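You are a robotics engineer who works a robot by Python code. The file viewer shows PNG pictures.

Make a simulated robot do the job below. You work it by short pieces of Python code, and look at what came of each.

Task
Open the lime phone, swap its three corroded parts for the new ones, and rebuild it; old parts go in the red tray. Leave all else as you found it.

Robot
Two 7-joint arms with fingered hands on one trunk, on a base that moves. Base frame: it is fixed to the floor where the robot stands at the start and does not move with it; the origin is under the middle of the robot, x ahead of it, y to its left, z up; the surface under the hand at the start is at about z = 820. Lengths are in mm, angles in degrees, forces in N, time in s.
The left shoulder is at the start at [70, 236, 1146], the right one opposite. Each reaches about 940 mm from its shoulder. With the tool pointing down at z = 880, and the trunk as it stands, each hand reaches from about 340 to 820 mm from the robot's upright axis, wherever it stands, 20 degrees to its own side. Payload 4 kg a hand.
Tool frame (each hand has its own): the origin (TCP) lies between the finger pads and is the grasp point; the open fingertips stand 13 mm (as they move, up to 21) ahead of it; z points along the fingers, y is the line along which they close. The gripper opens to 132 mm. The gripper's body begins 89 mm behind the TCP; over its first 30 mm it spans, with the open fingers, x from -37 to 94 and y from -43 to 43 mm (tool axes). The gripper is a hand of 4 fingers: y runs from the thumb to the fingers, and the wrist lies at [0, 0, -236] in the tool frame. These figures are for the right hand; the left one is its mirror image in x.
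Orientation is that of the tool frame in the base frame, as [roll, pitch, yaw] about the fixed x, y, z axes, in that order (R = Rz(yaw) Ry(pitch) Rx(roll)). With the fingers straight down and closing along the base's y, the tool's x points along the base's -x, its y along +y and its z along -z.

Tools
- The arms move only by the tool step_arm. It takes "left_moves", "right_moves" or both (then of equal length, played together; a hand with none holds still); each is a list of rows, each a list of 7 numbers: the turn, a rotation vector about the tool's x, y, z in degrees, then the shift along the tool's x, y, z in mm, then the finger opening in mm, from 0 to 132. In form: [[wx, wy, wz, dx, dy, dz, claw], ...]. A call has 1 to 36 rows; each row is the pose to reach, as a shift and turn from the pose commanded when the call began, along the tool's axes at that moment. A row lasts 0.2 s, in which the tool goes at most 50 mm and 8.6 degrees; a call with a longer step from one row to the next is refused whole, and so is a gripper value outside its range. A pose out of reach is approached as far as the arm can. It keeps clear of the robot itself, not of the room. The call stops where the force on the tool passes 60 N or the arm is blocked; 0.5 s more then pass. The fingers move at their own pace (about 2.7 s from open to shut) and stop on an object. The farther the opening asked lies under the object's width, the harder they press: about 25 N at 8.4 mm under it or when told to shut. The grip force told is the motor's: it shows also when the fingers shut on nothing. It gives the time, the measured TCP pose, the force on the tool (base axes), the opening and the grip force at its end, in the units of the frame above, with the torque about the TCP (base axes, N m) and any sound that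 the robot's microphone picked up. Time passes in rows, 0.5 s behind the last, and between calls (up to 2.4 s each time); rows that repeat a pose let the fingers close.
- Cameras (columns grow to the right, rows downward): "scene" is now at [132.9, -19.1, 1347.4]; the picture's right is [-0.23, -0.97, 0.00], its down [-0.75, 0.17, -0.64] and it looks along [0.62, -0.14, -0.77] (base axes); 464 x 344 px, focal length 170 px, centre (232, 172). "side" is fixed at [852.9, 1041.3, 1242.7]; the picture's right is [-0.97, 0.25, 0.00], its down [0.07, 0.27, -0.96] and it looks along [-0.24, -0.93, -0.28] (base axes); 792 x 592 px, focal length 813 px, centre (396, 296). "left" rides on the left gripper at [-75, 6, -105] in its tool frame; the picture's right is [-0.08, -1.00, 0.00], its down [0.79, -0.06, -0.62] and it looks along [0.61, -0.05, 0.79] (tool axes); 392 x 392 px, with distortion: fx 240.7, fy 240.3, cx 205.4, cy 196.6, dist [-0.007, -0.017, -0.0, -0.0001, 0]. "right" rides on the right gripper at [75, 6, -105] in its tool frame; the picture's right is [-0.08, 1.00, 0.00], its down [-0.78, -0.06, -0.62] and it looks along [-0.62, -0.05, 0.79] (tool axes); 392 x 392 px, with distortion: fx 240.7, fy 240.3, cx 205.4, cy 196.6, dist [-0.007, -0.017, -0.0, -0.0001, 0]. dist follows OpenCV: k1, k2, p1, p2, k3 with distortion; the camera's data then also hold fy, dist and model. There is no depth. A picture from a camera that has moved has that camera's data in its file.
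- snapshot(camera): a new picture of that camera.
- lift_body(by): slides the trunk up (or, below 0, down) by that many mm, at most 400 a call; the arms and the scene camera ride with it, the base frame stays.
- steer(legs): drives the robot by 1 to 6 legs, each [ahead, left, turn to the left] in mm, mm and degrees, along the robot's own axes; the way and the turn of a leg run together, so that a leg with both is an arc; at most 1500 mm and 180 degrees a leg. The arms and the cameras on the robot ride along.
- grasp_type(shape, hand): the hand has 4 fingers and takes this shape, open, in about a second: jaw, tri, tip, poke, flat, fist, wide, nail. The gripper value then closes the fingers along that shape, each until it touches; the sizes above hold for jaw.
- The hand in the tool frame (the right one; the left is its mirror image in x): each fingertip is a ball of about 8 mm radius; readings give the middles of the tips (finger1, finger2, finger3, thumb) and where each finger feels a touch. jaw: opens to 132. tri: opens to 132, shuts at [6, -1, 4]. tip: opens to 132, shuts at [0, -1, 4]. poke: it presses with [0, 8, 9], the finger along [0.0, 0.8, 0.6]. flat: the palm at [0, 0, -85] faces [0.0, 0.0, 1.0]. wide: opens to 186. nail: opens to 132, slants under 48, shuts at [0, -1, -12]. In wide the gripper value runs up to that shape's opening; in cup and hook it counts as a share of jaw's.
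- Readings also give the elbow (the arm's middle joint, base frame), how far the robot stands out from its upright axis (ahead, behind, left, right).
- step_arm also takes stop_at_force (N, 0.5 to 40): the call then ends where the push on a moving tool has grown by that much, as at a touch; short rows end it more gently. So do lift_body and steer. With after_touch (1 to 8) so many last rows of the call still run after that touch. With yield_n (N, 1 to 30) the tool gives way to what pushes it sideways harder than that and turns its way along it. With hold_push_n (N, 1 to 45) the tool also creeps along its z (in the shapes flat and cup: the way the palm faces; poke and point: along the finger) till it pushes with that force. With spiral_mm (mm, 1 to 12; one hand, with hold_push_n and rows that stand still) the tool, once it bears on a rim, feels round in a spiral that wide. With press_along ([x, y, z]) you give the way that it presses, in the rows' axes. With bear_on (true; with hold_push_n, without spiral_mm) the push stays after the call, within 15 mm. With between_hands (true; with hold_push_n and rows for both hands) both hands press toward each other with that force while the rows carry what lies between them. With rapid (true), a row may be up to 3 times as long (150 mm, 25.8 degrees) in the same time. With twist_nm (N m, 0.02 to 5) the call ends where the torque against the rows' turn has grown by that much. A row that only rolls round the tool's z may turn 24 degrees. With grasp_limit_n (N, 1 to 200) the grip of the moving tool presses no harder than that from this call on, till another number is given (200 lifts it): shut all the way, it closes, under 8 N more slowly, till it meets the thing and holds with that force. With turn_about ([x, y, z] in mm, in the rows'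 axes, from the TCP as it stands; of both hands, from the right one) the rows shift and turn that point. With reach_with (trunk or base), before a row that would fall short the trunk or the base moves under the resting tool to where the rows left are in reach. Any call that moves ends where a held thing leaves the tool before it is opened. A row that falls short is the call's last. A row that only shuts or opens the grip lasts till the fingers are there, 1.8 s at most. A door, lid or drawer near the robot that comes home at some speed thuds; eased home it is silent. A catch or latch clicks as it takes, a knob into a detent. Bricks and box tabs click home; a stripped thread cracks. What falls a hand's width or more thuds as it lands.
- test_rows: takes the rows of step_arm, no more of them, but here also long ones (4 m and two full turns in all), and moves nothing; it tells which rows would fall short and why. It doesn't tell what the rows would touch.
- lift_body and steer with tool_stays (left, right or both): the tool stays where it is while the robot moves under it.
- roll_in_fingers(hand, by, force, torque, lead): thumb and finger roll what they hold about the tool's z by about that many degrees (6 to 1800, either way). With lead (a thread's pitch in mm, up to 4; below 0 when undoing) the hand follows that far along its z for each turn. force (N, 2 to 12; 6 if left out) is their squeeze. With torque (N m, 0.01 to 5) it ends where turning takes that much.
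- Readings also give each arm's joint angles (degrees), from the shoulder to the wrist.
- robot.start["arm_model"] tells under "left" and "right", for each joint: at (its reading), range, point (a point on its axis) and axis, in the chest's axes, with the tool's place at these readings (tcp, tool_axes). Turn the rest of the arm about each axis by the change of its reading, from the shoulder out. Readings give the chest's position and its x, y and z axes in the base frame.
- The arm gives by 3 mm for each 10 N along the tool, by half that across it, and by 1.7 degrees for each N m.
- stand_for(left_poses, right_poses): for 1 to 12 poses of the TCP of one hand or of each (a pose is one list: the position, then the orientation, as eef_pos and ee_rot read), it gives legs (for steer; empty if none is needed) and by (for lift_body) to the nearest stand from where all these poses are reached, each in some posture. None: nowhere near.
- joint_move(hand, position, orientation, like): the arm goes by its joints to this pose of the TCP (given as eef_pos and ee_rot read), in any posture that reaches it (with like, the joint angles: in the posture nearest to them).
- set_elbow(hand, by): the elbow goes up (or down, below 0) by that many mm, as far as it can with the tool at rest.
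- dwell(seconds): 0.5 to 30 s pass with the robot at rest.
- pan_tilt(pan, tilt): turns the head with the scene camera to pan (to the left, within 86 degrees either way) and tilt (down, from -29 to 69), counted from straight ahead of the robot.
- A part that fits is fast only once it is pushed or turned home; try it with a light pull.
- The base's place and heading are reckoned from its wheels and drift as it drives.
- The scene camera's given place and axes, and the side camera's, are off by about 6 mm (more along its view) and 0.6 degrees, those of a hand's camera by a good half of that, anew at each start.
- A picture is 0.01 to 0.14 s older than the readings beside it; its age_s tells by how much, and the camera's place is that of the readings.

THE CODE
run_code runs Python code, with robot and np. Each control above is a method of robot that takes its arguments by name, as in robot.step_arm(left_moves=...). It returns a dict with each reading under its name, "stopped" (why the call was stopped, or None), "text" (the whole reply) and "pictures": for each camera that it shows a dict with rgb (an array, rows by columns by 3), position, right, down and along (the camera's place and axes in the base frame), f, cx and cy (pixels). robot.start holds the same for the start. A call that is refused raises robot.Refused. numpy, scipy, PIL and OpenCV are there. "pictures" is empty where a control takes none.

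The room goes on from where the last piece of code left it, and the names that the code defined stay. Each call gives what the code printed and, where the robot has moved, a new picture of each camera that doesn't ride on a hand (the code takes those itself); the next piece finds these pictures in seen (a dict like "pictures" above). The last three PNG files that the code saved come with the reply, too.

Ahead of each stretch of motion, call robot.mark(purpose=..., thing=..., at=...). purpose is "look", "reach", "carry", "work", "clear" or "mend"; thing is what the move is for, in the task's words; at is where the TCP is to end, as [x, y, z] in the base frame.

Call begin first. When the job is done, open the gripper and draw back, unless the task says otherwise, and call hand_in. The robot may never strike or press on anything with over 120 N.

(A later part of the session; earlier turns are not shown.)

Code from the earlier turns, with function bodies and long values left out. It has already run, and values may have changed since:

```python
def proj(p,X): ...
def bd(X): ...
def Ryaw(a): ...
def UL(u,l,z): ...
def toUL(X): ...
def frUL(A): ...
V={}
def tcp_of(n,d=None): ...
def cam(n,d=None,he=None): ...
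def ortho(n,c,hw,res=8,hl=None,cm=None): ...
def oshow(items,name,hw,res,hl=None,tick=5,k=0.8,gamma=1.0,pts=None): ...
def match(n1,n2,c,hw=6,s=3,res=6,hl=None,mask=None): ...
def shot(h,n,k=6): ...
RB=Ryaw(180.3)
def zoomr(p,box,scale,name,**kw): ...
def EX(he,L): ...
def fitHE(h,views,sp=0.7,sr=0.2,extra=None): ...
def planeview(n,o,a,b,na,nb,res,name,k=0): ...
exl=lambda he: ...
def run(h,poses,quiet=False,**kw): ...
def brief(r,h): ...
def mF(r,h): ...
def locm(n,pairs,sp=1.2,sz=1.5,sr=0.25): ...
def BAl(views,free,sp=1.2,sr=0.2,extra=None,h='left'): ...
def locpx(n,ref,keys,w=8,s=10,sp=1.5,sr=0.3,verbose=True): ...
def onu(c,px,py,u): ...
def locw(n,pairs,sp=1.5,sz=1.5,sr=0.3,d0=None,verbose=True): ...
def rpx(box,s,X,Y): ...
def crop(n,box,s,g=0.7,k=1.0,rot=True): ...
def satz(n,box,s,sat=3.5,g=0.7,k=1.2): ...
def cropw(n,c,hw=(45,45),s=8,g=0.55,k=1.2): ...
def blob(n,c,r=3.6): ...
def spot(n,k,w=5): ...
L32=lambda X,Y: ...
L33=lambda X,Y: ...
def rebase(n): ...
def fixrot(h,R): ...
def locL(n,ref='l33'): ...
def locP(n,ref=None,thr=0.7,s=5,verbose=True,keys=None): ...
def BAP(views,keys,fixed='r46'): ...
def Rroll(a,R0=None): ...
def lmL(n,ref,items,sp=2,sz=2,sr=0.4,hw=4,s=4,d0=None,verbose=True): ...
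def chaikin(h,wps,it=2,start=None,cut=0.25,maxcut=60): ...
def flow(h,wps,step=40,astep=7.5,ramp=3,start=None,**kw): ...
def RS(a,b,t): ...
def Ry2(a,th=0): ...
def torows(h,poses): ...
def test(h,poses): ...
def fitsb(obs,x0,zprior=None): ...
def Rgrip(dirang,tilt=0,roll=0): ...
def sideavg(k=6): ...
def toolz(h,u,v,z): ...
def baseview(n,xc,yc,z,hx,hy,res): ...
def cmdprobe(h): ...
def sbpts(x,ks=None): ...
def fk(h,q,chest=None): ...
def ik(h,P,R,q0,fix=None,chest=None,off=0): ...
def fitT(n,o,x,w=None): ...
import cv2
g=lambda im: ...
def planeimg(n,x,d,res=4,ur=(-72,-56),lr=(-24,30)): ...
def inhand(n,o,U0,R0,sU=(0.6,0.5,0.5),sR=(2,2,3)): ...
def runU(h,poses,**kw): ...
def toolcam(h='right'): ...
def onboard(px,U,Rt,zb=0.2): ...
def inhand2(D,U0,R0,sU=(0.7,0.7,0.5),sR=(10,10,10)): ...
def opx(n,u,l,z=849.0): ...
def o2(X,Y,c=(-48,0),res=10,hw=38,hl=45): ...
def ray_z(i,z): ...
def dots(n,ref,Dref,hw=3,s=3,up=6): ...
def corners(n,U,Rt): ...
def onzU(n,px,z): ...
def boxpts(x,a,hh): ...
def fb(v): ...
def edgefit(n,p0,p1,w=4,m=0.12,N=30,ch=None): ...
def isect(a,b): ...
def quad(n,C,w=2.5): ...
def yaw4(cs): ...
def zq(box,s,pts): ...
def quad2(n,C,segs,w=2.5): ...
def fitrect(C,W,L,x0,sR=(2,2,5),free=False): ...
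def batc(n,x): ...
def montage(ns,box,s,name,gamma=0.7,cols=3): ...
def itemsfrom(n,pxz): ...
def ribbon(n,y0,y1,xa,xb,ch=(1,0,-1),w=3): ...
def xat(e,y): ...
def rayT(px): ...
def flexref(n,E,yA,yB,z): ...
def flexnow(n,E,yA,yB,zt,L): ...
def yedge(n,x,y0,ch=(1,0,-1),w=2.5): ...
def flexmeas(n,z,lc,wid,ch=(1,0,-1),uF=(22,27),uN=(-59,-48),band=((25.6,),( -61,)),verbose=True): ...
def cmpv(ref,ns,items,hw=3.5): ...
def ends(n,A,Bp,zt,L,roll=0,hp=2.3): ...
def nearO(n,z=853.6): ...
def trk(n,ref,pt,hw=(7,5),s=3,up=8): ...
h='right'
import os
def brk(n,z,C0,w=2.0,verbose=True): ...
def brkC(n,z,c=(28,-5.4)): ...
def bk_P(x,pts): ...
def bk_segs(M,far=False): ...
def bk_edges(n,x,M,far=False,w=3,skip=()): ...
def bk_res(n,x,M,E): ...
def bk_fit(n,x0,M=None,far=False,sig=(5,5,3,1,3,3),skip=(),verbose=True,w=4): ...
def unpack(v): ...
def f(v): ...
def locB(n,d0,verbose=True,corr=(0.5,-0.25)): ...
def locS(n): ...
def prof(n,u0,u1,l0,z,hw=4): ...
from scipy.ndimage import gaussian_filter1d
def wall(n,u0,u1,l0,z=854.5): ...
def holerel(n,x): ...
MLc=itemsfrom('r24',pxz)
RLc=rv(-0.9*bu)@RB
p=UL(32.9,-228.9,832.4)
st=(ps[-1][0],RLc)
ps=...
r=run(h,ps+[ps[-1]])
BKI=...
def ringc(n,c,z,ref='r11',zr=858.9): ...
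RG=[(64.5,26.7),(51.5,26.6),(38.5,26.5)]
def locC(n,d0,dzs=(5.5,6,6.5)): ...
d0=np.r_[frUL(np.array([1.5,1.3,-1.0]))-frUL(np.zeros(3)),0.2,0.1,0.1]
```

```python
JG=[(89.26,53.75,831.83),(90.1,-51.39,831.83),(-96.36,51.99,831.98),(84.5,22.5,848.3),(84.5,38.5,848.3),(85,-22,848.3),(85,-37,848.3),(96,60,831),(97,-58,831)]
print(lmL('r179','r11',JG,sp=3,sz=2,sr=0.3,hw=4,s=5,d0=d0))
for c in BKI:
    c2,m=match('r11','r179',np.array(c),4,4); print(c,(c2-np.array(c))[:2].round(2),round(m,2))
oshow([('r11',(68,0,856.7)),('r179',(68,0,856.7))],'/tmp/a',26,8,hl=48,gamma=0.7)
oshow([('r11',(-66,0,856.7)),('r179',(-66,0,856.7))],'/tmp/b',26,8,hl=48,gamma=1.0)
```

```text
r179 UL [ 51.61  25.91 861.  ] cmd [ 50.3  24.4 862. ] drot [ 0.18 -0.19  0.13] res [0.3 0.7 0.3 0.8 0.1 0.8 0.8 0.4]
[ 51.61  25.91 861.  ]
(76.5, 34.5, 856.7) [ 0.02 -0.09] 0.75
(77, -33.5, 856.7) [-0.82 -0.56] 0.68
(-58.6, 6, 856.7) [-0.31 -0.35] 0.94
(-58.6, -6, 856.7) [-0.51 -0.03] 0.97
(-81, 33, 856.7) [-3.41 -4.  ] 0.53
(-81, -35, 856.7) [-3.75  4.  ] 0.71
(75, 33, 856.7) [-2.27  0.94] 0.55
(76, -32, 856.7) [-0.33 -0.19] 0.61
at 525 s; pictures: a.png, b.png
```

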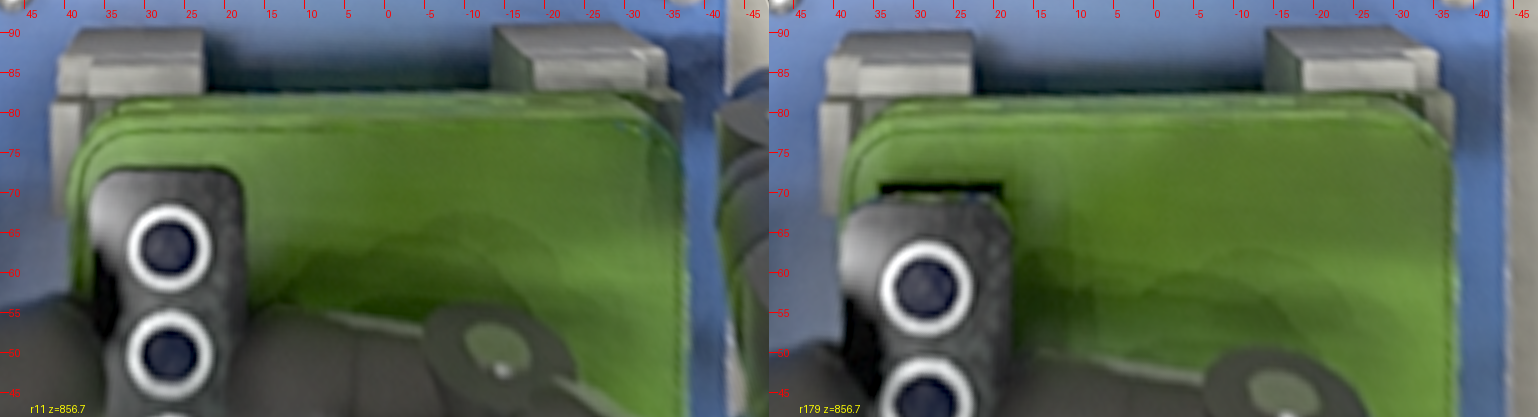

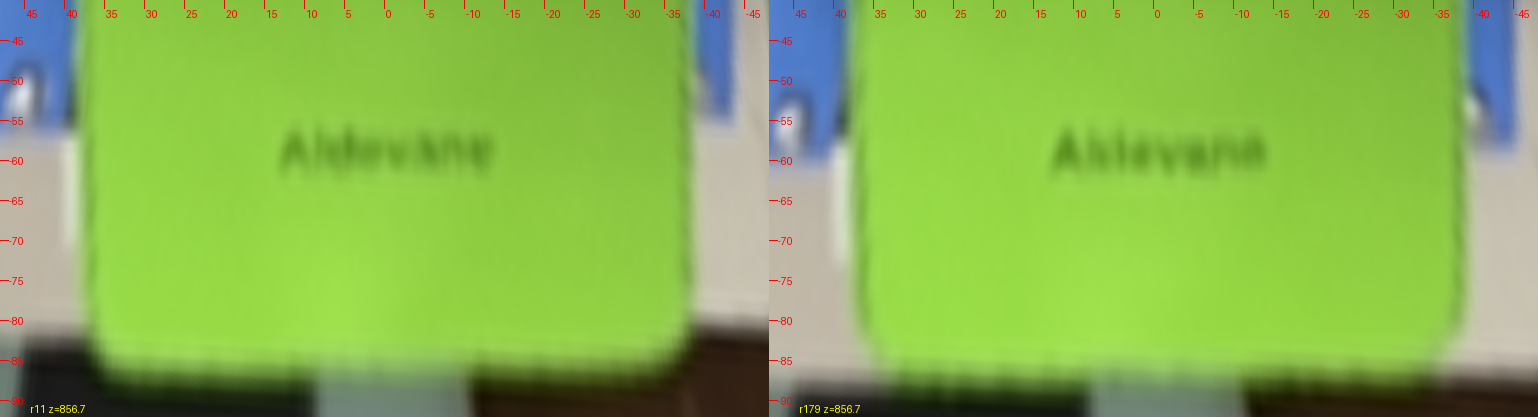

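```python
def ringoff(n,dzs=(5.5,6,6.5),zs=None):
    t=toUL(tcp_of(n)[0])
    for z in (zs or [t[2]+d for d in dzs]):
        P=np.array([ringc(n,c,z) for c in RG]); o=P[:,:2]-np.array(RG)
        print('z %.2f'%z,'off',o.round(2).tolist(),'mean',o.mean(0).round(2),'yaw %.2f'%np.degrees((o[0,1]-o[2,1])/26),P[:,2].round(2))
ringoff('r179')
# edges of the back near the window: left edge and far groove
def lprof(n):
    out=[]
    for (u0,u1,l0) in ((74,71,38),(-10,-40,38.3),(66,56,-37.6),(-10,-40,-38.5)):
        c=cam(n); e=edgefit(n,proj(c,UL(u0,l0,856.7))[0],proj(c,UL(u1,l0,856.7))[0],3,m=0,N=12,ch=(0,1,-1)); out.append(round(onzU(n,np.mean(e,0),856.7)[1],2))
    a=ortho(n,np.array([78,22,856.7]),3,10,8).mean(1)[:,1]; us=81-(np.arange(len(a))+.5)/10
    from scipy.ndimage import gaussian_filter1d as g1
    out.append(round(us[np.argmin((g1(a,1.5)-g1(a,8))[10:-10])+10],2)); return out
for n in ('r11','r179'): print(n,lprof(n))
```

```text
z 866.50 off [[-0.5, 0.6], [-0.7, 0.7], [-0.9, 0.7]] mean [-0.7   0.67] yaw -0.22 [0.99 0.95 0.99]
z 867.00 off [[-0.2, 0.6], [-0.3, 0.6], [-0.5, 0.7]] mean [-0.33  0.63] yaw -0.22 [0.99 0.96 0.99]
z 867.50 off [[0.1, 0.5], [0.0, 0.5], [-0.1, 0.6]] mean [-0.    0.53] yaw -0.22 [0.99 0.96 0.99]
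r11 [np.float64(38.96), np.float64(38.57), np.float64(-37.86), np.float64(-38.38), np.float64(77.75)]
r179 [np.float64(38.86), np.float64(38.25), np.float64(-37.95), np.float64(-38.78), np.float64(79.95)]
at 525 s; pictures: none, as the robot has not moved
```

```python
R5=Ryaw(180.55)
ps=[(UL(50.4,23.9,860),R5,4),(UL(50.4,23.6,857.6),R5,4),(UL(50.4,23.6,856),R5,4),(UL(50.4,23.6,856),R5,4)]
r=run(h,ps)
shot(h,'r180')
print(lmL('r180','r11',JG,sp=3,sz=2,sr=0.3,hw=4,s=3,d0=V['r179']['d']))
ringoff('r180',(6,6.5,7)); print(lprof('r180'))
montage(['r11','r180'],(140,100,280,240),5,'/tmp/b',cols=2); os.remove('/tmp/zz.png')
```

```text
right t 525.6 stop None UL [ 52.1  24.8 856.6] cmd [ 50.4  23.6 856. ] rot [-179.8, -0.2, -9.3] F [-1.1, 0.0, -0.1] w 12.4 g 4.0
    right_touch: [-, [-0.3, 8.4, -3.9], -, [0.2, -11.4, -4.9]]
r180 UL [ 52.46  25.67 854.7 ] cmd [ 50.4  23.6 856. ] drot [ 0.28 -0.33 -0.1 ] res [0.1 0.8 0.1 0.1 0.1 0.3 0.  0.1 3.5]
[ 52.46  25.67 854.7 ]
z 860.70 off [[0.6, 0.3], [0.5, 0.3], [0.4, 0.4]] mean [0.5  0.33] yaw -0.22 [0.99 0.96 0.99]
z 861.20 off [[0.9, 0.3], [0.8, 0.3], [0.8, 0.3]] mean [0.83 0.3 ] yaw 0.00 [0.99 0.96 0.99]
z 861.70 off [[1.2, 0.2], [1.2, 0.2], [1.2, 0.3]] mean [1.2  0.23] yaw -0.22 [0.99 0.96 0.99]
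[np.float64(39.02), np.float64(38.76), np.float64(-37.32), np.float64(-38.05), np.float64(78.25)]
at 526 s; pictures: scene, side, b.png
```

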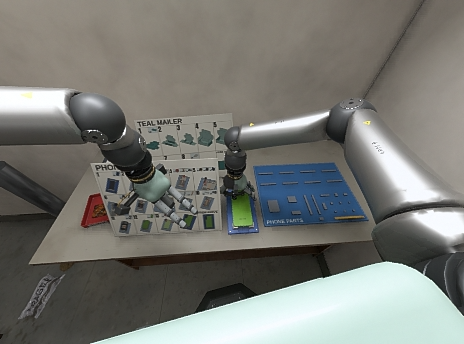

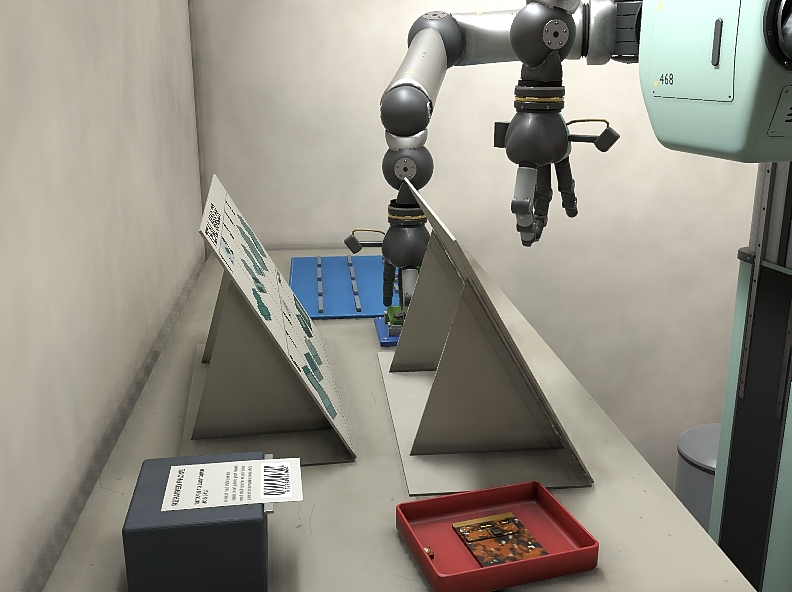

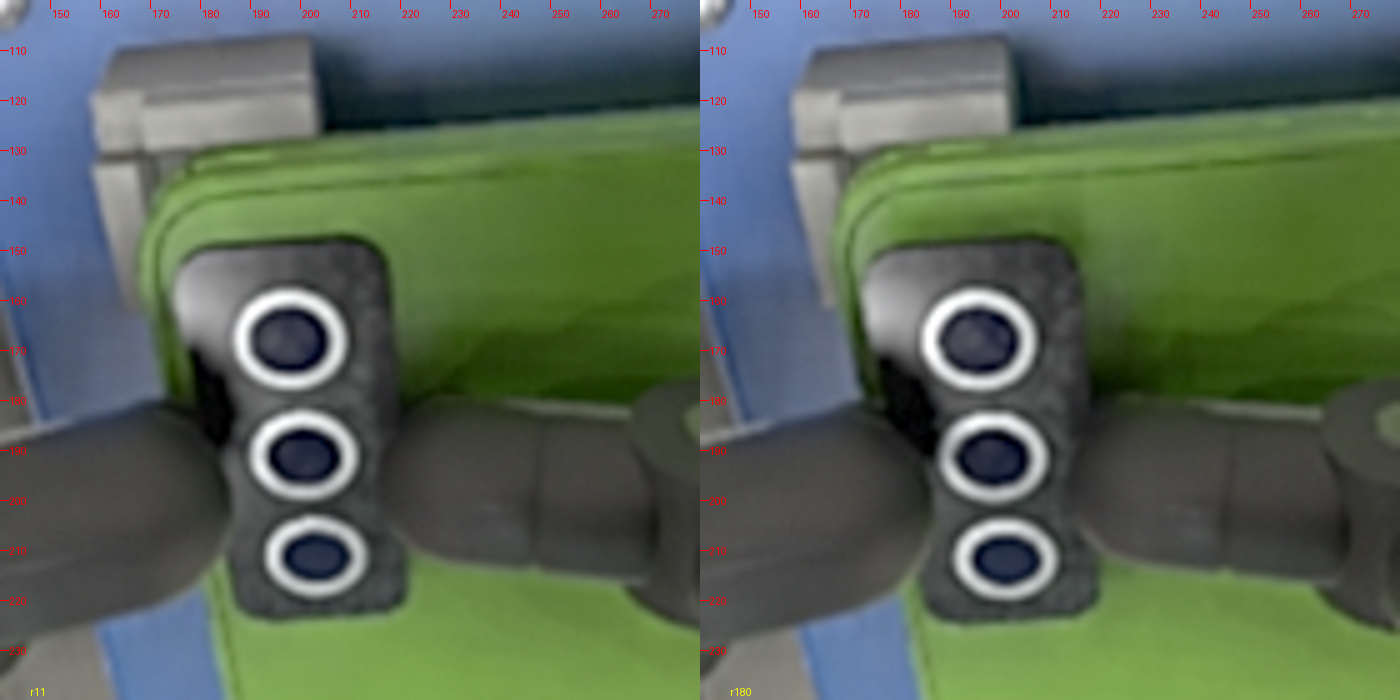

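```python
robot.mark(purpose='work',thing='press the lens cover home',at=[float(x) for x in UL(49.9,23.45,852.6)])
ps=[(UL(49.9,23.45,z),R5,4) for z in (855.6,855,854.4,853.8,853.2,852.6,852.6,852.6)]
r=run(h,ps)
shot(h,'r181')
print(lmL('r181','r11',JG,sp=3,sz=2,sr=0.3,hw=4,s=3,d0=V['r180']['d']))
ringoff('r181',zs=(858.9,859.5)); print(lprof('r181'))
montage(['r11','r181'],(140,100,280,240),5,'/tmp/b',cols=2); os.remove('/tmp/zz.png')
```

```text
right t 527.3 stop None UL [ 51.5  23.6 852.5] cmd [ 49.9  23.4 852.6] rot [-179.8, -0.2, -9.3] F [0.9, 0.7, 3.1] w 12.5 g 3.3
    left_mean force: [0.16, 0.19, 0.1] | right_mean force: [0.9, -0.61, 2.46] | right_touch: [-, [0.1, 11.0, -4.1], -, [-0.1, -11.3, -4.9]] | heard: snap
r181 UL [ 51.78  24.78 852.04] cmd [ 49.9   23.45 852.6 ] drot [ 0.36 -0.35 -0.21] res [0.1 0.9 0.1 0.2 0.2 0.6 0.2 0.  1.3]
[ 51.78  24.78 852.04]
z 858.90 off [[0.4, -0.6], [0.4, -0.5], [0.4, -0.5]] mean [ 0.4  -0.53] yaw -0.22 [0.99 0.95 0.99]
z 859.50 off [[0.8, -0.7], [0.9, -0.6], [0.9, -0.5]] mean [ 0.87 -0.6 ] yaw -0.44 [0.99 0.95 0.99]
[np.float64(38.89), np.float64(38.47), np.float64(-37.88), np.float64(-38.31), np.float64(78.25)]
at 527 s; pictures: scene, side, b.png
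```

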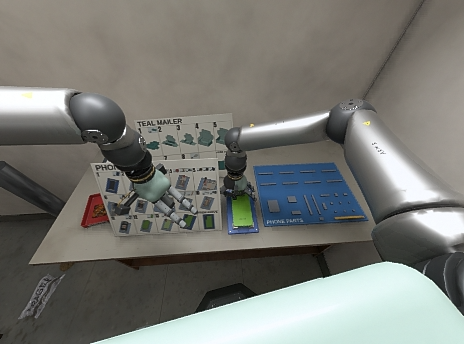

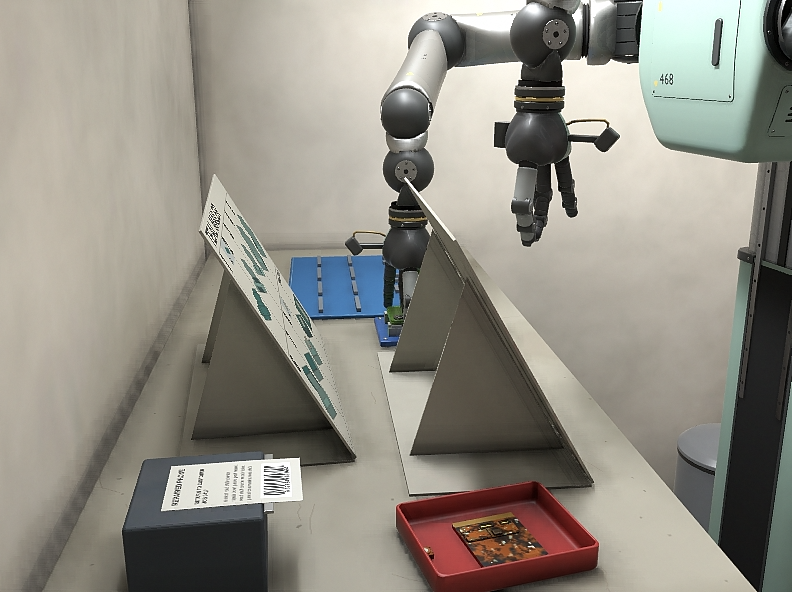

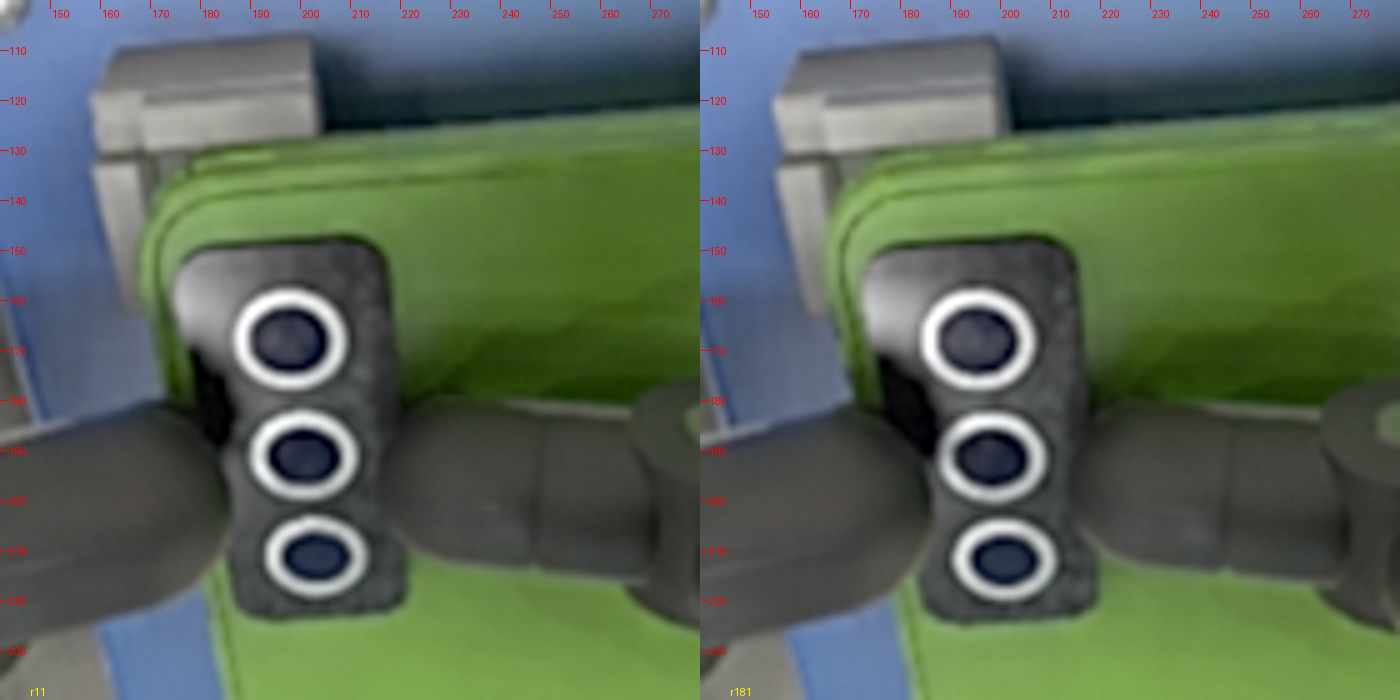

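```python
robot.mark(purpose='work',thing='check the lens cover with a light pull',at=[float(x) for x in UL(49.9,23.9,854.7)])
ps=[(UL(49.9,l,z),R5,4) for l,z in ((23.6,853.1),(23.8,853.7),(23.9,854.2),(23.9,854.7),(23.9,854.7),(23.9,854.7),(23.9,854.7),(23.9,854.7))]
r=run(h,ps)
shot(h,'r182')
print(lmL('r182','r11',JG,sp=3,sz=2,sr=0.3,hw=4,s=3,d0=V['r181']['d']))
ringoff('r182',zs=(858.9,859.5)); print(lprof('r182'))
montage(['r11','r182'],(140,100,280,240),5,'/tmp/b',cols=2); os.remove('/tmp/zz.png')
```

```text
right t 529.0 stop None UL [ 51.6  24.8 853.5] cmd [ 49.9  23.9 854.7] rot [-179.8, -0.2, -9.3] F [0.4, -0.3, -1.2] w 12.3 g 4.3
    left_mean force: [-0.02, -0.35, 0.06] | right_mean force: [-0.29, 0.22, -1.15] | right_touch: [-, [-0.2, 8.3, -4.0], -, [-0.3, -11.0, -4.0]]
r182 UL [ 51.65  25.22 853.04] cmd [ 49.9  23.9 854.7] drot [ 0.37 -0.4  -0.17] res [0.3 0.9 0.2 0.5 0.1 0.7 0.2 0.1 1.5]
[ 51.65  25.22 853.04]
z 858.90 off [[-0.2, 0.0], [-0.3, 0.0], [-0.4, 0.1]] mean [-0.3   0.03] yaw -0.22 [0.99 0.96 0.99]
z 859.50 off [[0.1, -0.1], [0.1, -0.1], [0.1, 0.0]] mean [ 0.1  -0.07] yaw -0.22 [0.99 0.96 0.99]
[np.float64(39.04), np.float64(38.9), np.float64(-37.51), np.float64(-37.95), np.float64(77.75)]
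at 529 s; pictures: scene, side, b.png
```

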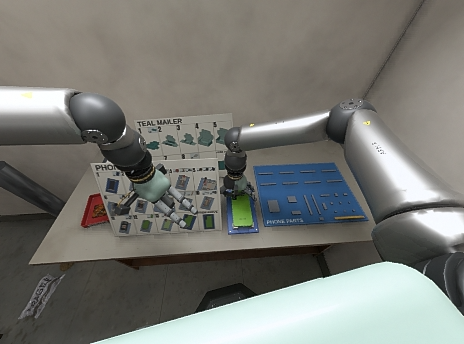

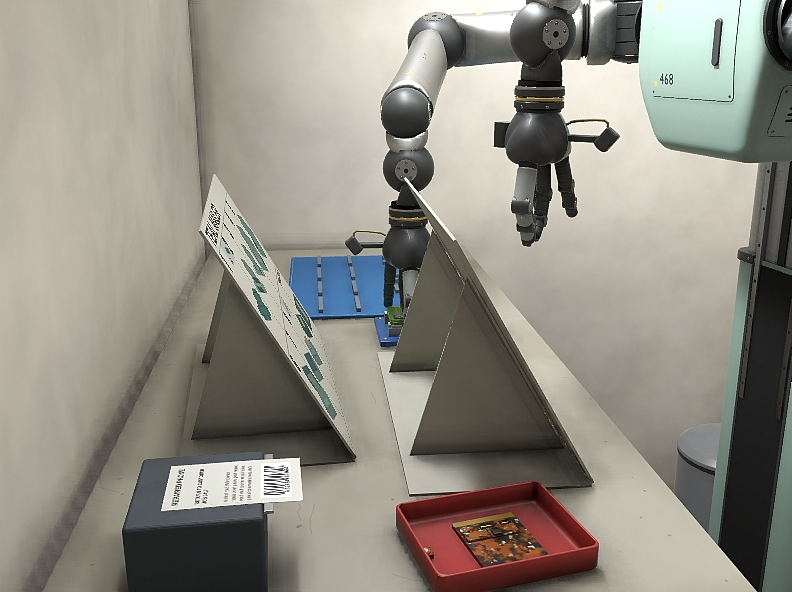

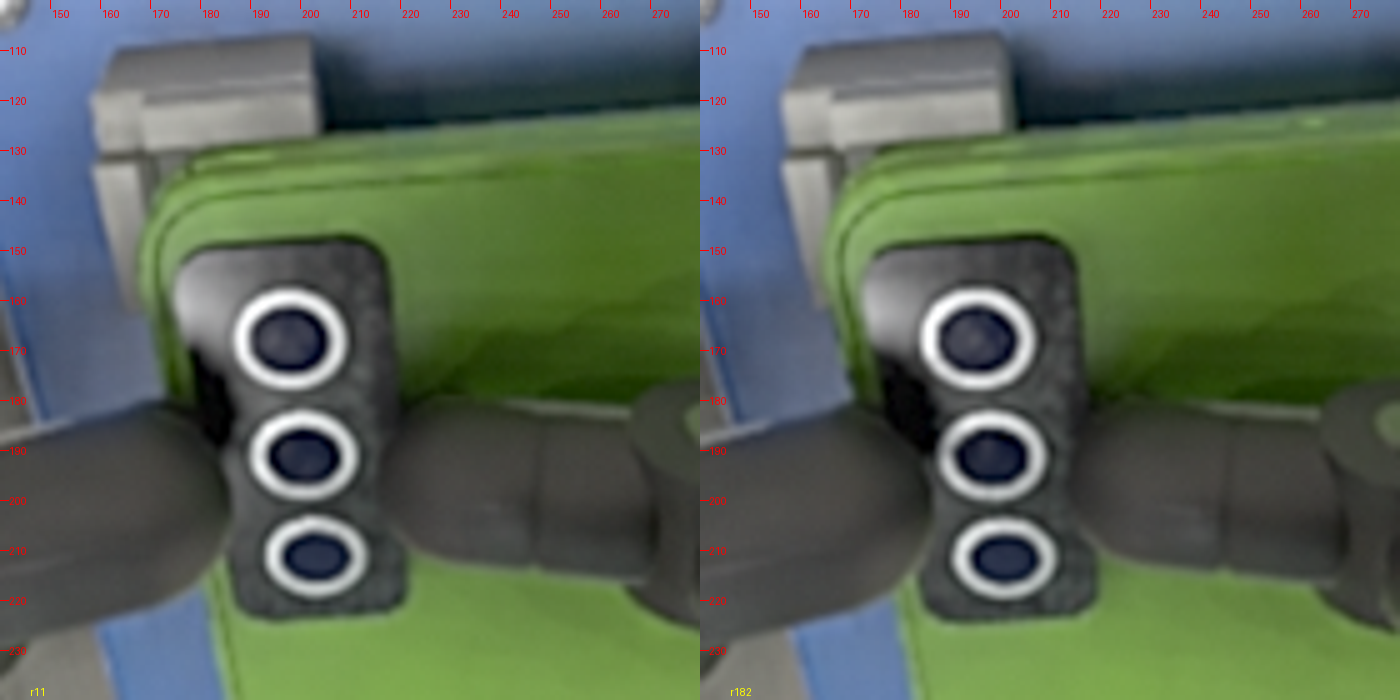

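```python
for n in ('r1','r2','r31','r32','r33','r34','r37'):
    if n in V: print(n,toUL(cam(n)['position']).round(0),toUL(tcp_of(n)[0]).round(1))
montage(['r1','r2'],(90,140,230,240),6,'/tmp/a',cols=2,gamma=0.6); os.remove('/tmp/zz.png')
montage(['r31','r32','r34','r37'],(250,0,392,90),5,'/tmp/b',cols=2,gamma=0.6); os.remove('/tmp/zz.png')
oshow([('r162',(55,-36,853)),('r45',(55,-36,853)),('r51',(55,-36,853)),('r159',(55,-36,853))],'/tmp/c',16,20,hl=9,gamma=0.7,tick=2)
```

```text
r1 [  -8. -133. 1014.] [  0.3 -65.3 915.3]
r2 [  -9. -134. 1014.] [ -0.3 -65.4 915.5]
r31 [116. -40. 975.] [124.5  28.2 876. ]
r32 [106. -40. 975.] [114.5  28.2 876. ]
r33 [106. -41. 962.] [114.5  27.4 863. ]
r34 [106. -41. 953.] [114.5  27.4 854.5]
r37 [106. -41. 976.] [114.5  27.4 877. ]
at 529 s; pictures: a.png, b.png, c.png
```

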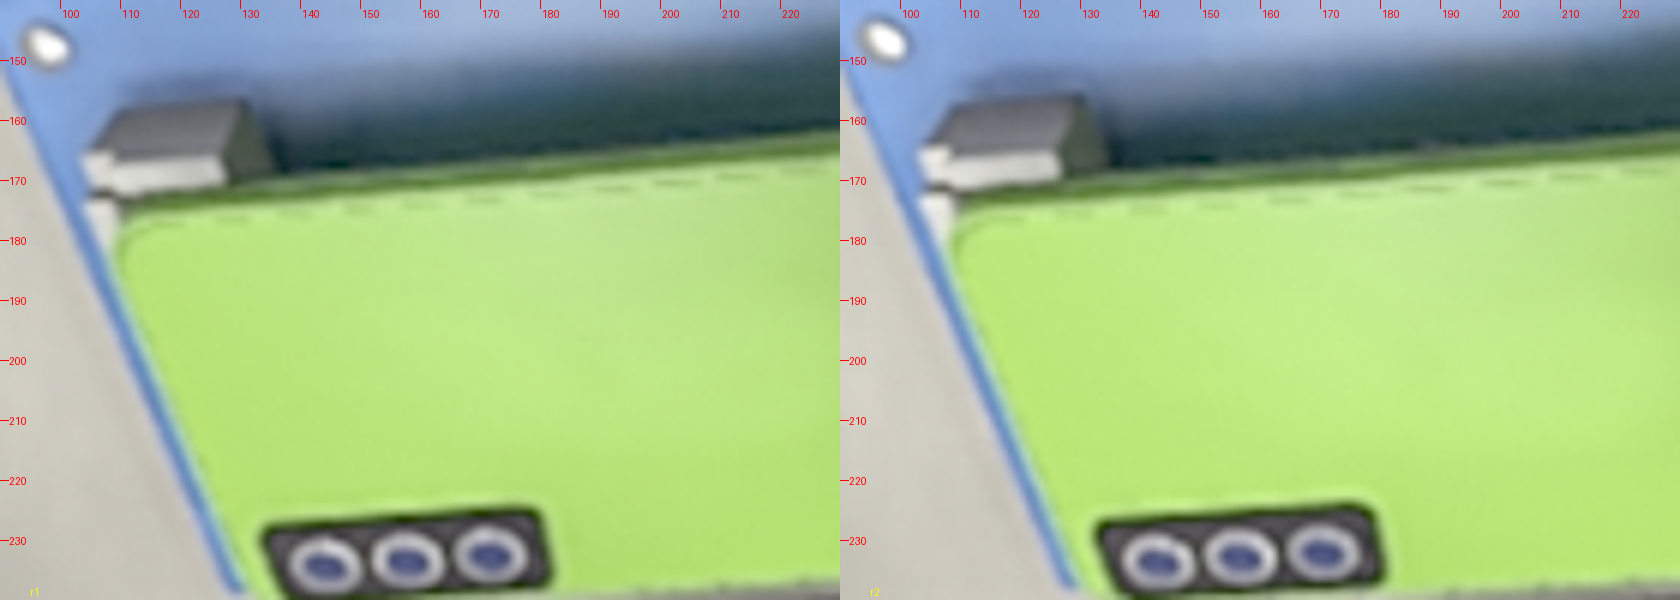

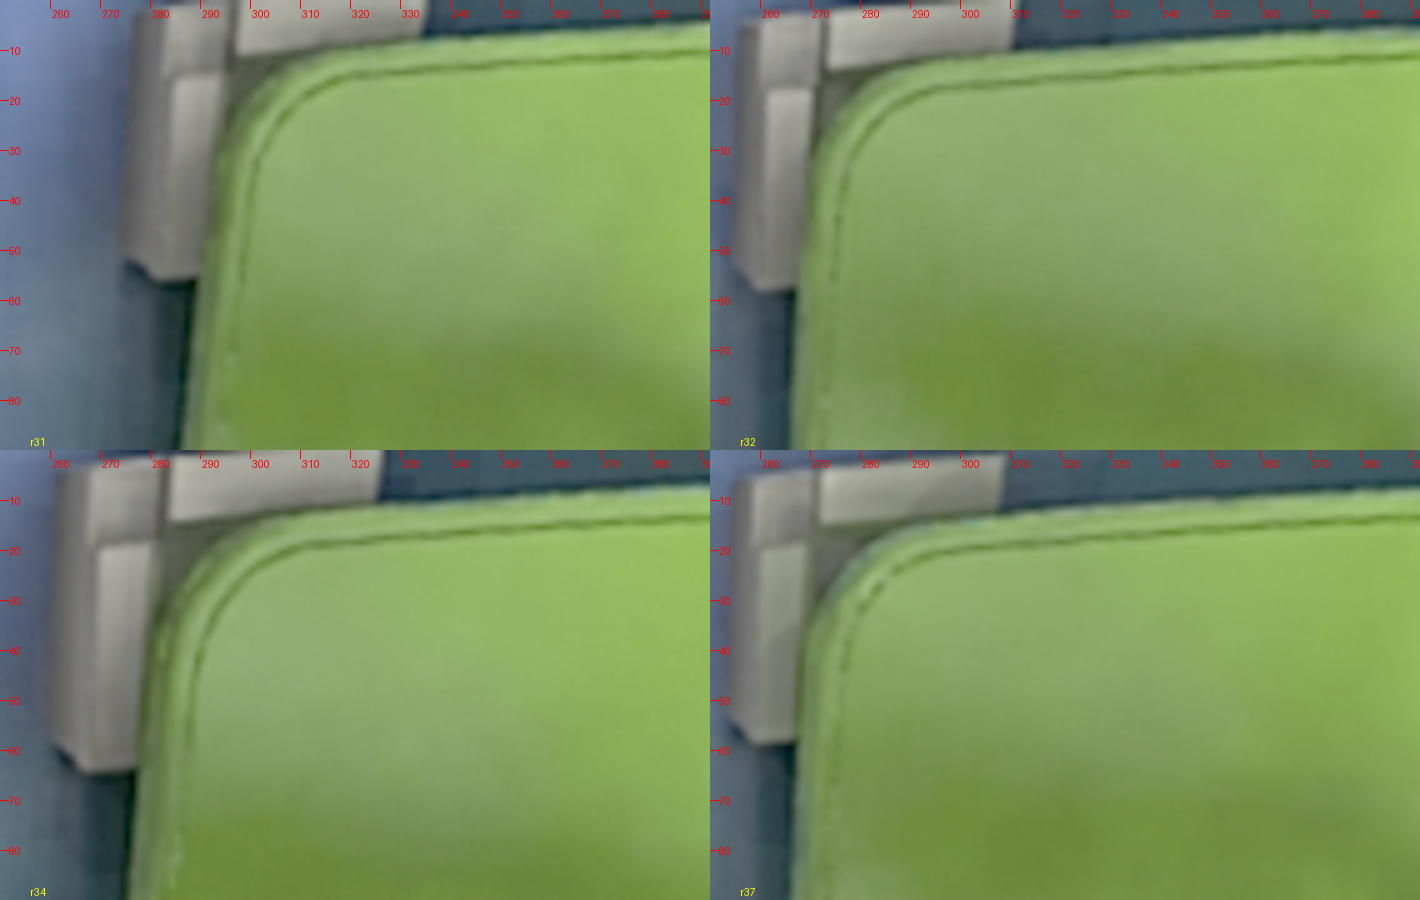

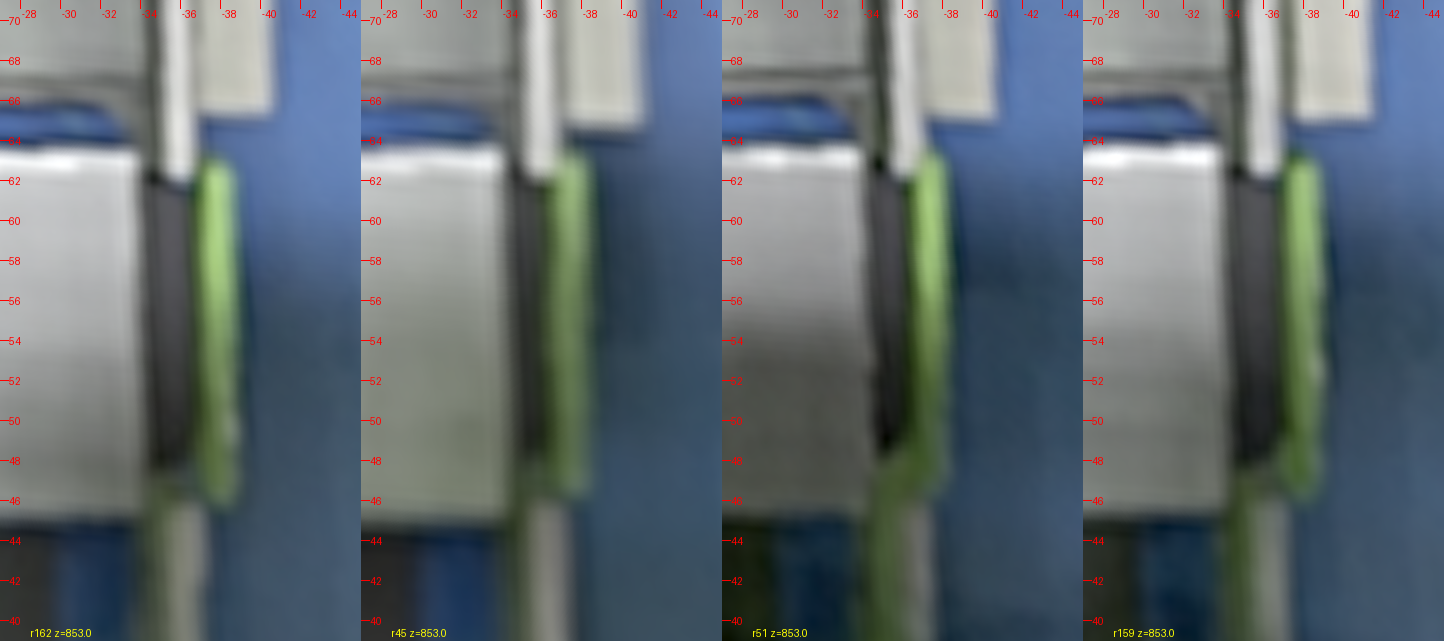

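```python
def simpos(n):
    c=cam(n); q=proj(c,np.array([UL(61,-38,853),UL(50,-38,853)]))
    if q.min()<6 or q.max()>386: return None
    a=ortho(n,np.array([57.5,-36,853]),3,20,7).mean(0); ls=-36+7-(np.arange(a.shape[0])+.5)/20
    g=a[:,1]-a[:,2]; g=gaussian_filter1d(g,3); i=np.argmax(g)
    if g[i]<25: return None
    hm=(g[i]+np.median(g[max(0,i-70):max(1,i-40)]))/2
    l0=ls[i-np.argmax(g[:i+1][::-1]<hm)]; l1=ls[i+np.argmax(g[i:]<hm)]
    # cage edge
    b=gaussian_filter1d(a[:,0],3,order=1); k=np.argmin(b[60:130])+60
    return round(l0,2),round(l1,2),round(ls[k],2),round(ls[k]-(l0+l1)/2,2),int(g[i]),toUL(c['position']).round(0).tolist()
for i in range(45,163):
    n='r%d'%i
    if n in V:
        try:
            s_=simpos(n)
            if s_ and abs(toUL(tcp_of(n)[0])[1])<60: print(n,[float(x) for x in s_[:5]],s_[5])
        except Exception as e: pass
```

```text
r45 [-36.28, -38.33, -34.22, 3.07, 41.0] [103.0, -13.0, 983.0]
r46 [-36.48, -38.22, -34.08, 3.27, 72.0] [95.0, -15.0, 955.0]
r47 [-36.48, -38.22, -34.12, 3.23, 60.0] [96.0, -15.0, 949.0]
r48 [-35.78, -37.58, -33.42, 3.25, 61.0] [95.0, -17.0, 948.0]
r49 [-36.38, -38.12, -34.02, 3.23, 52.0] [96.0, -15.0, 949.0]
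r50 [-36.38, -38.12, -33.98, 3.27, 67.0] [96.0, -10.0, 951.0]
r51 [-36.48, -38.22, -34.12, 3.23, 62.0] [97.0, -10.0, 948.0]
r55 [-36.33, -37.83, -33.92, 3.15, 65.0] [72.0, -6.0, 953.0]
r56 [-36.28, -37.67, -33.83, 3.15, 70.0] [73.0, -4.0, 948.0]
r57 [-36.28, -37.72, -33.92, 3.08, 69.0] [73.0, -4.0, 948.0]
r58 [-36.28, -37.72, -33.92, 3.08, 68.0] [72.0, -4.0, 950.0]
r59 [-36.28, -37.92, -34.02, 3.07, 73.0] [93.0, -4.0, 950.0]
r60 [-36.33, -37.98, -34.12, 3.03, 69.0] [94.0, -3.0, 948.0]
r61 [-36.33, -37.92, -34.08, 3.05, 68.0] [94.0, -3.0, 948.0]
r62 [-36.28, -37.88, -34.02, 3.05, 68.0] [93.0, -4.0, 948.0]
r63 [-36.12, -37.83, -34.08, 2.9, 71.0] [94.0, 9.0, 948.0]
r64 [-36.17, -37.88, -34.02, 3.0, 70.0] [94.0, 2.0, 948.0]
r65 [-36.22, -37.92, -34.02, 3.05, 65.0] [94.0, 3.0, 948.0]
r66 [-36.17, -37.92, -34.08, 2.97, 66.0] [94.0, 2.0, 950.0]
r67 [-29.02, -29.08, -34.42, -5.38, 41.0] [109.0, 2.0, 965.0]
r71 [-36.48, -38.22, -34.12, 3.23, 71.0] [95.0, -17.0, 951.0]
r72 [-36.42, -38.17, -34.02, 3.27, 70.0] [94.0, -17.0, 948.0]
r73 [-36.48, -38.12, -34.08, 3.22, 53.0] [94.0, -17.0, 955.0]
r77 [-36.17, -37.33, -34.22, 2.52, 31.0] [154.0, -10.0, 915.0]
r78 [-35.88, -37.22, -34.22, 2.32, 29.0] [152.0, -8.0, 906.0]
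r79 [-36.08, -37.33, -34.33, 2.38, 30.0] [153.0, -8.0, 906.0]
r80 [-29.02, -29.08, -34.08, -5.03, 31.0] [153.0, -8.0, 906.0]
r81 [-34.58, -35.28, -32.62, 2.3, 38.0] [152.0, -16.0, 904.0]
r82 [-36.12, -37.42, -34.12, 2.65, 42.0] [153.0, -17.0, 919.0]
r83 [-36.28, -37.88, -34.33, 2.75, 41.0] [125.0, -12.0, 910.0]
r84 [-33.98, -35.42, -32.22, 2.48, 43.0] [121.0, -12.0, 901.0]
r85 [-34.28, -35.78, -32.48, 2.55, 47.0] [121.0, -12.0, 901.0]
r86 [-34.83, -36.33, -33.17, 2.4, 37.0] [121.0, -12.0, 901.0]
r87 [-34.98, -36.48, -33.28, 2.45, 36.0] [121.0, -12.0, 901.0]
r88 [-34.67, -36.12, -32.92, 2.48, 47.0] [121.0, -12.0, 901.0]
r89 [-34.83, -36.33, -33.08, 2.5, 36.0] [121.0, -12.0, 901.0]
r90 [-34.98, -36.48, -33.33, 2.4, 38.0] [121.0, -12.0, 901.0]
r91 [-34.78, -36.28, -33.12, 2.4, 36.0] [121.0, -12.0, 901.0]
r92 [-35.22, -36.78, -33.48, 2.52, 46.0] [121.0, -12.0, 901.0]
r113 [-36.62, -38.58, -34.33, 3.27, 44.0] [134.0, 21.0, 962.0]
r114 [-36.78, -38.58, -34.38, 3.3, 39.0] [134.0, 20.0, 951.0]
r115 [-36.67, -38.52, -34.38, 3.22, 34.0] [134.0, 20.0, 949.0]
r116 [-36.72, -38.62, -34.52, 3.15, 45.0] [134.0, 20.0, 956.0]
r117 [-36.88, -38.62, -34.52, 3.23, 32.0] [134.0, 27.0, 950.0]
r118 [-36.28, -37.92, -33.88, 3.22, 46.0] [119.0, 27.0, 948.0]
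r119 [-36.17, -37.62, -33.92, 2.98, 28.0] [107.0, 26.0, 948.0]
r134 [-36.83, -38.62, -33.98, 3.75, 70.0] [95.0, -1.0, 955.0]
r135 [-36.72, -38.42, -33.83, 3.75, 64.0] [93.0, 0.0, 950.0]
r136 [-36.72, -38.42, -33.88, 3.7, 66.0] [94.0, 0.0, 947.0]
r148 [-37.02, -38.72, -33.88, 4.0, 60.0] [93.0, -21.0, 955.0]
r149 [-37.12, -38.92, -33.92, 4.1, 60.0] [97.0, -25.0, 949.0]
r150 [-37.22, -39.02, -34.08, 4.05, 67.0] [96.0, -26.0, 948.0]
r151 [-37.17, -38.98, -33.98, 4.1, 67.0] [97.0, -25.0, 947.0]
r152 [-37.17, -38.92, -33.92, 4.12, 66.0] [97.0, -25.0, 947.0]
r159 [-36.98, -38.78, -33.92, 3.95, 53.0] [97.0, -15.0, 955.0]
r160 [-37.08, -38.83, -33.98, 3.98, 64.0] [96.0, -15.0, 951.0]
r161 [-37.02, -38.83, -34.08, 3.85, 64.0] [96.0, -12.0, 948.0]
r162 [-36.83, -38.62, -33.92, 3.8, 67.0] [97.0, -13.0, 961.0]
at 529 s; pictures: none, as the robot has not moved
```

```python
robot.mark(purpose='clear',thing='lens cover',at=[float(x) for x in UL(49.9,23.9,866)])
ps=[(UL(49.9,23.9,854.1),R5,4),(UL(49.9,23.9,853.8),R5,12),(UL(49.9,23.9,853.8),R5,18),(UL(49.9,23.9,854.6),R5,20),(UL(49.9,23.9,858),R5,20),(UL(49.9,23.9,864),R5,22)]
r=run(h,ps)
shot(h,'r183')
robot.mark(purpose='mend',thing='press the SIM tray back in',at=[float(x) for x in UL(52.6,-2.2,858)])
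ps=flow(h,[(UL(50.5,19,878),RB,38),(UL(52.3,2,882),RB,74),(UL(52.6,-2.2,876),RB,88),(UL(52.6,-2.2,868),RB,88)],step=6,ramp=2)
print(len(ps),[round(q[2]) for q in ps],[round(toUL(q[0])[2]) for q in ps])
r=run(h,ps+[ps[-1]])
shot(h,'r184')
print(lmL('r183','r11',JG,sp=3,sz=2,sr=0.3,hw=4,s=3,d0=V['r181']['d']))
ringoff('r183',zs=(858.9,)); print(lprof('r183'))
print(lmL('r184','r11',JG,sp=3,sz=2,sr=0.3,hw=4,s=3,d0=V['r181']['d']))
ringoff('r184',zs=(858.9,)); print(r['right_fingertips'])
montage(['r183','r184'],(0,0,392,392),2,'/tmp/a',cols=2); os.remove('/tmp/zz.png')
```

```text
right t 531.1 stop None UL [ 50.8  23.6 862.8] cmd [ 49.9  23.9 864. ] rot [-179.8, -0.2, -9.3] F [0.4, 0.1, 0.7] w 22.5 g 0.1
10 [24, 28, 35, 45, 57, 68, 81, 88, 88, 88] [866, 869, 874, 878, 880, 881, 879, 874, 870, 868]
right t 533.8 stop None UL [ 53.4  -1.7 868.5] cmd [ 52.6  -2.2 868. ] rot [-179.8, -0.2, -9.3] F [0.7, -0.6, 0.6] w 86.4 g 0.1
r183 UL [ 51.88  24.81 861.19] cmd [ 49.9  23.9 864. ] drot [ 0.21 -0.31 -0.11] res [0.2 0.8 0.2 0.8 0.  0.4 0.9 0.4]
[ 51.88  24.81 861.19]
z 858.90 off [[0.6, 0.4], [0.7, 0.4], [0.7, 0.4]] mean [0.67 0.4 ] yaw 0.00 [0.98 0.97 0.98]
[np.float64(38.06), np.float64(38.87), np.float64(-37.25), np.float64(-38.09), np.float64(78.35)]
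r184 UL [ 54.85  -1.39 866.68] cmd [ 52.6  -2.2 868. ] drot [ 0.28 -0.25 -0.02] res [0.4 0.2 0.4 3.  1.2 2.2 0. ]
[ 54.85  -1.39 866.68]
z 858.90 off [[0.4, 0.6], [0.3, 0.7], [0.2, 0.6]] mean [0.3  0.63] yaw 0.00 [0.68 0.81 0.94]
[[23.0, 102.8, -12.4], [-0.8, 52.7, 4.6], [-22.7, 102.8, -11.9], [-0.3, -53.3, 3.9]]
at 534 s; pictures: scene, side, a.png
```

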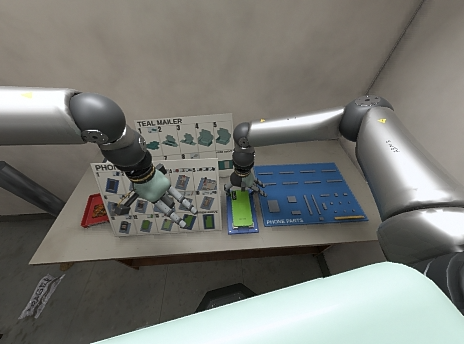

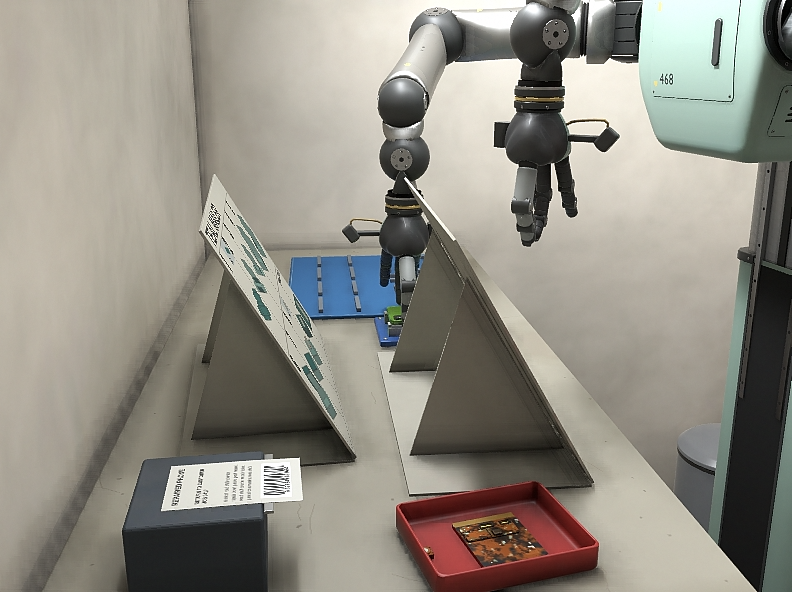

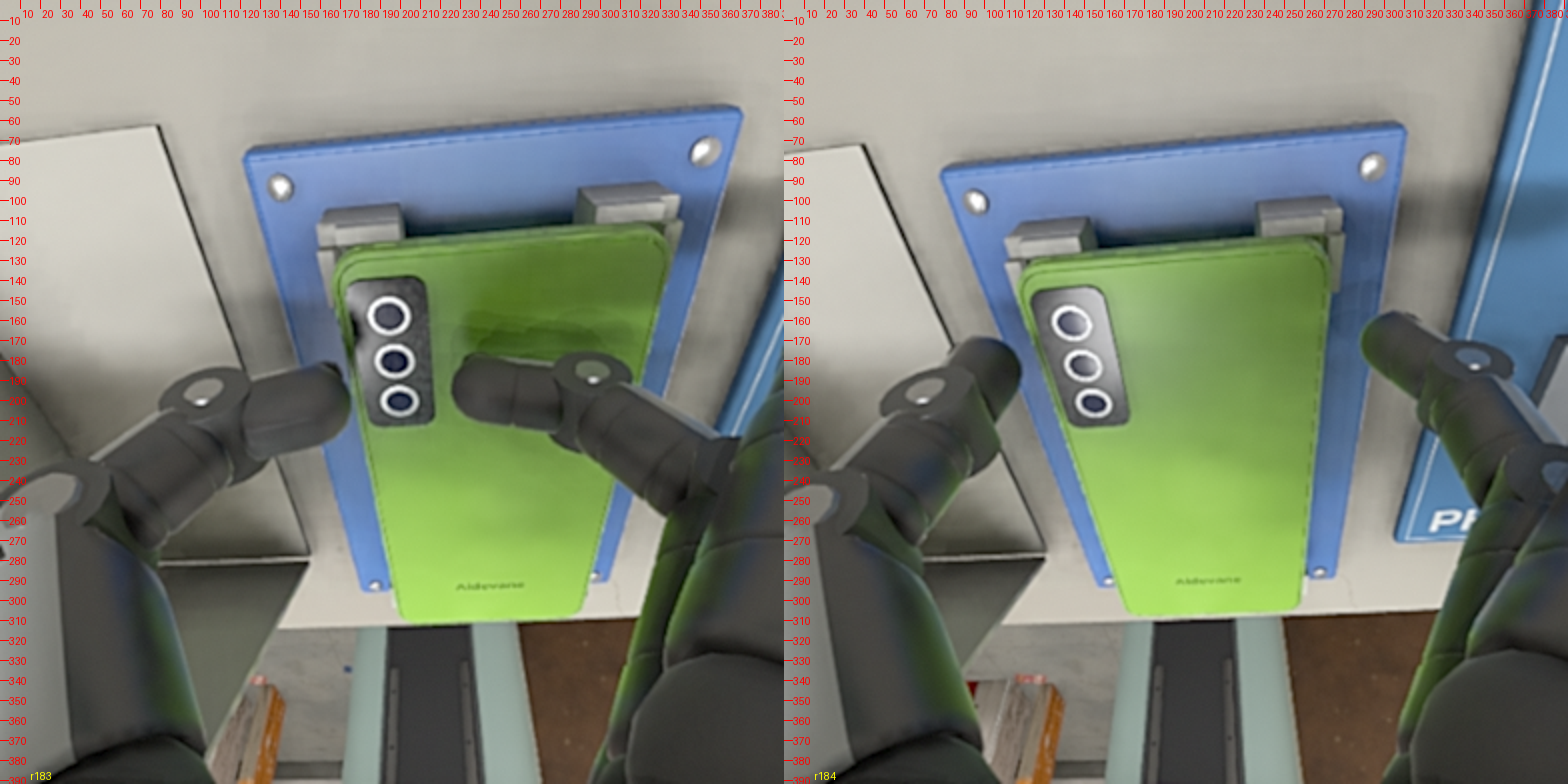

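```python
p=UL(51.8,-1.3,858)
ps=[(UL(52.2,-1.7,865),RB,88),(UL(51.8,-1.3,861),RB,87),(p,RB,85),(p,RB,80),(p,RB,73),(p,RB,64),(p,RB,64),(p,RB,64),(p,RB,64)]
r=run(h,ps,grasp_limit_n=8)
shot(h,'r185')
print(lmL('r185','r184',JG,sp=3,sz=2,sr=0.3,hw=4,s=3,d0=V['r184']['d'])); print(r['right_fingertips'])
montage(['r184','r185'],(60,90,340,290),3,'/tmp/a',cols=2); os.remove('/tmp/zz.png')
```

```text
right t 536.7 stop None UL [ 52.7   0.6 858.9] cmd [ 51.8  -1.3 858. ] rot [-179.8, -0.2, -9.4] F [-0.5, -1.0, 0.0] w 73.6 g 7.8
    left_mean force: [-0.04, 0.0, -0.02] | right_mean force: [-0.1, -0.84, -0.1] | right_touch: [-, [-0.5, 38.2, 5.1], -, [0.0, -40.7, 3.8]]
r185 UL [ 54.15   0.27 857.75] cmd [ 51.8  -1.3 858. ] drot [ 0.35 -0.36 -0.07] res [0.2 0.2 0.1 0.1 0.1 0.4 0.4 0.  0.3]
[ 54.15   0.27 857.75]
[[23.0, 88.6, -1.1], [0.3, 43.2, 4.8], [-23.2, 83.9, 1.4], [1.1, -47.3, 3.9]]
at 537 s; pictures: scene, side, a.png
```

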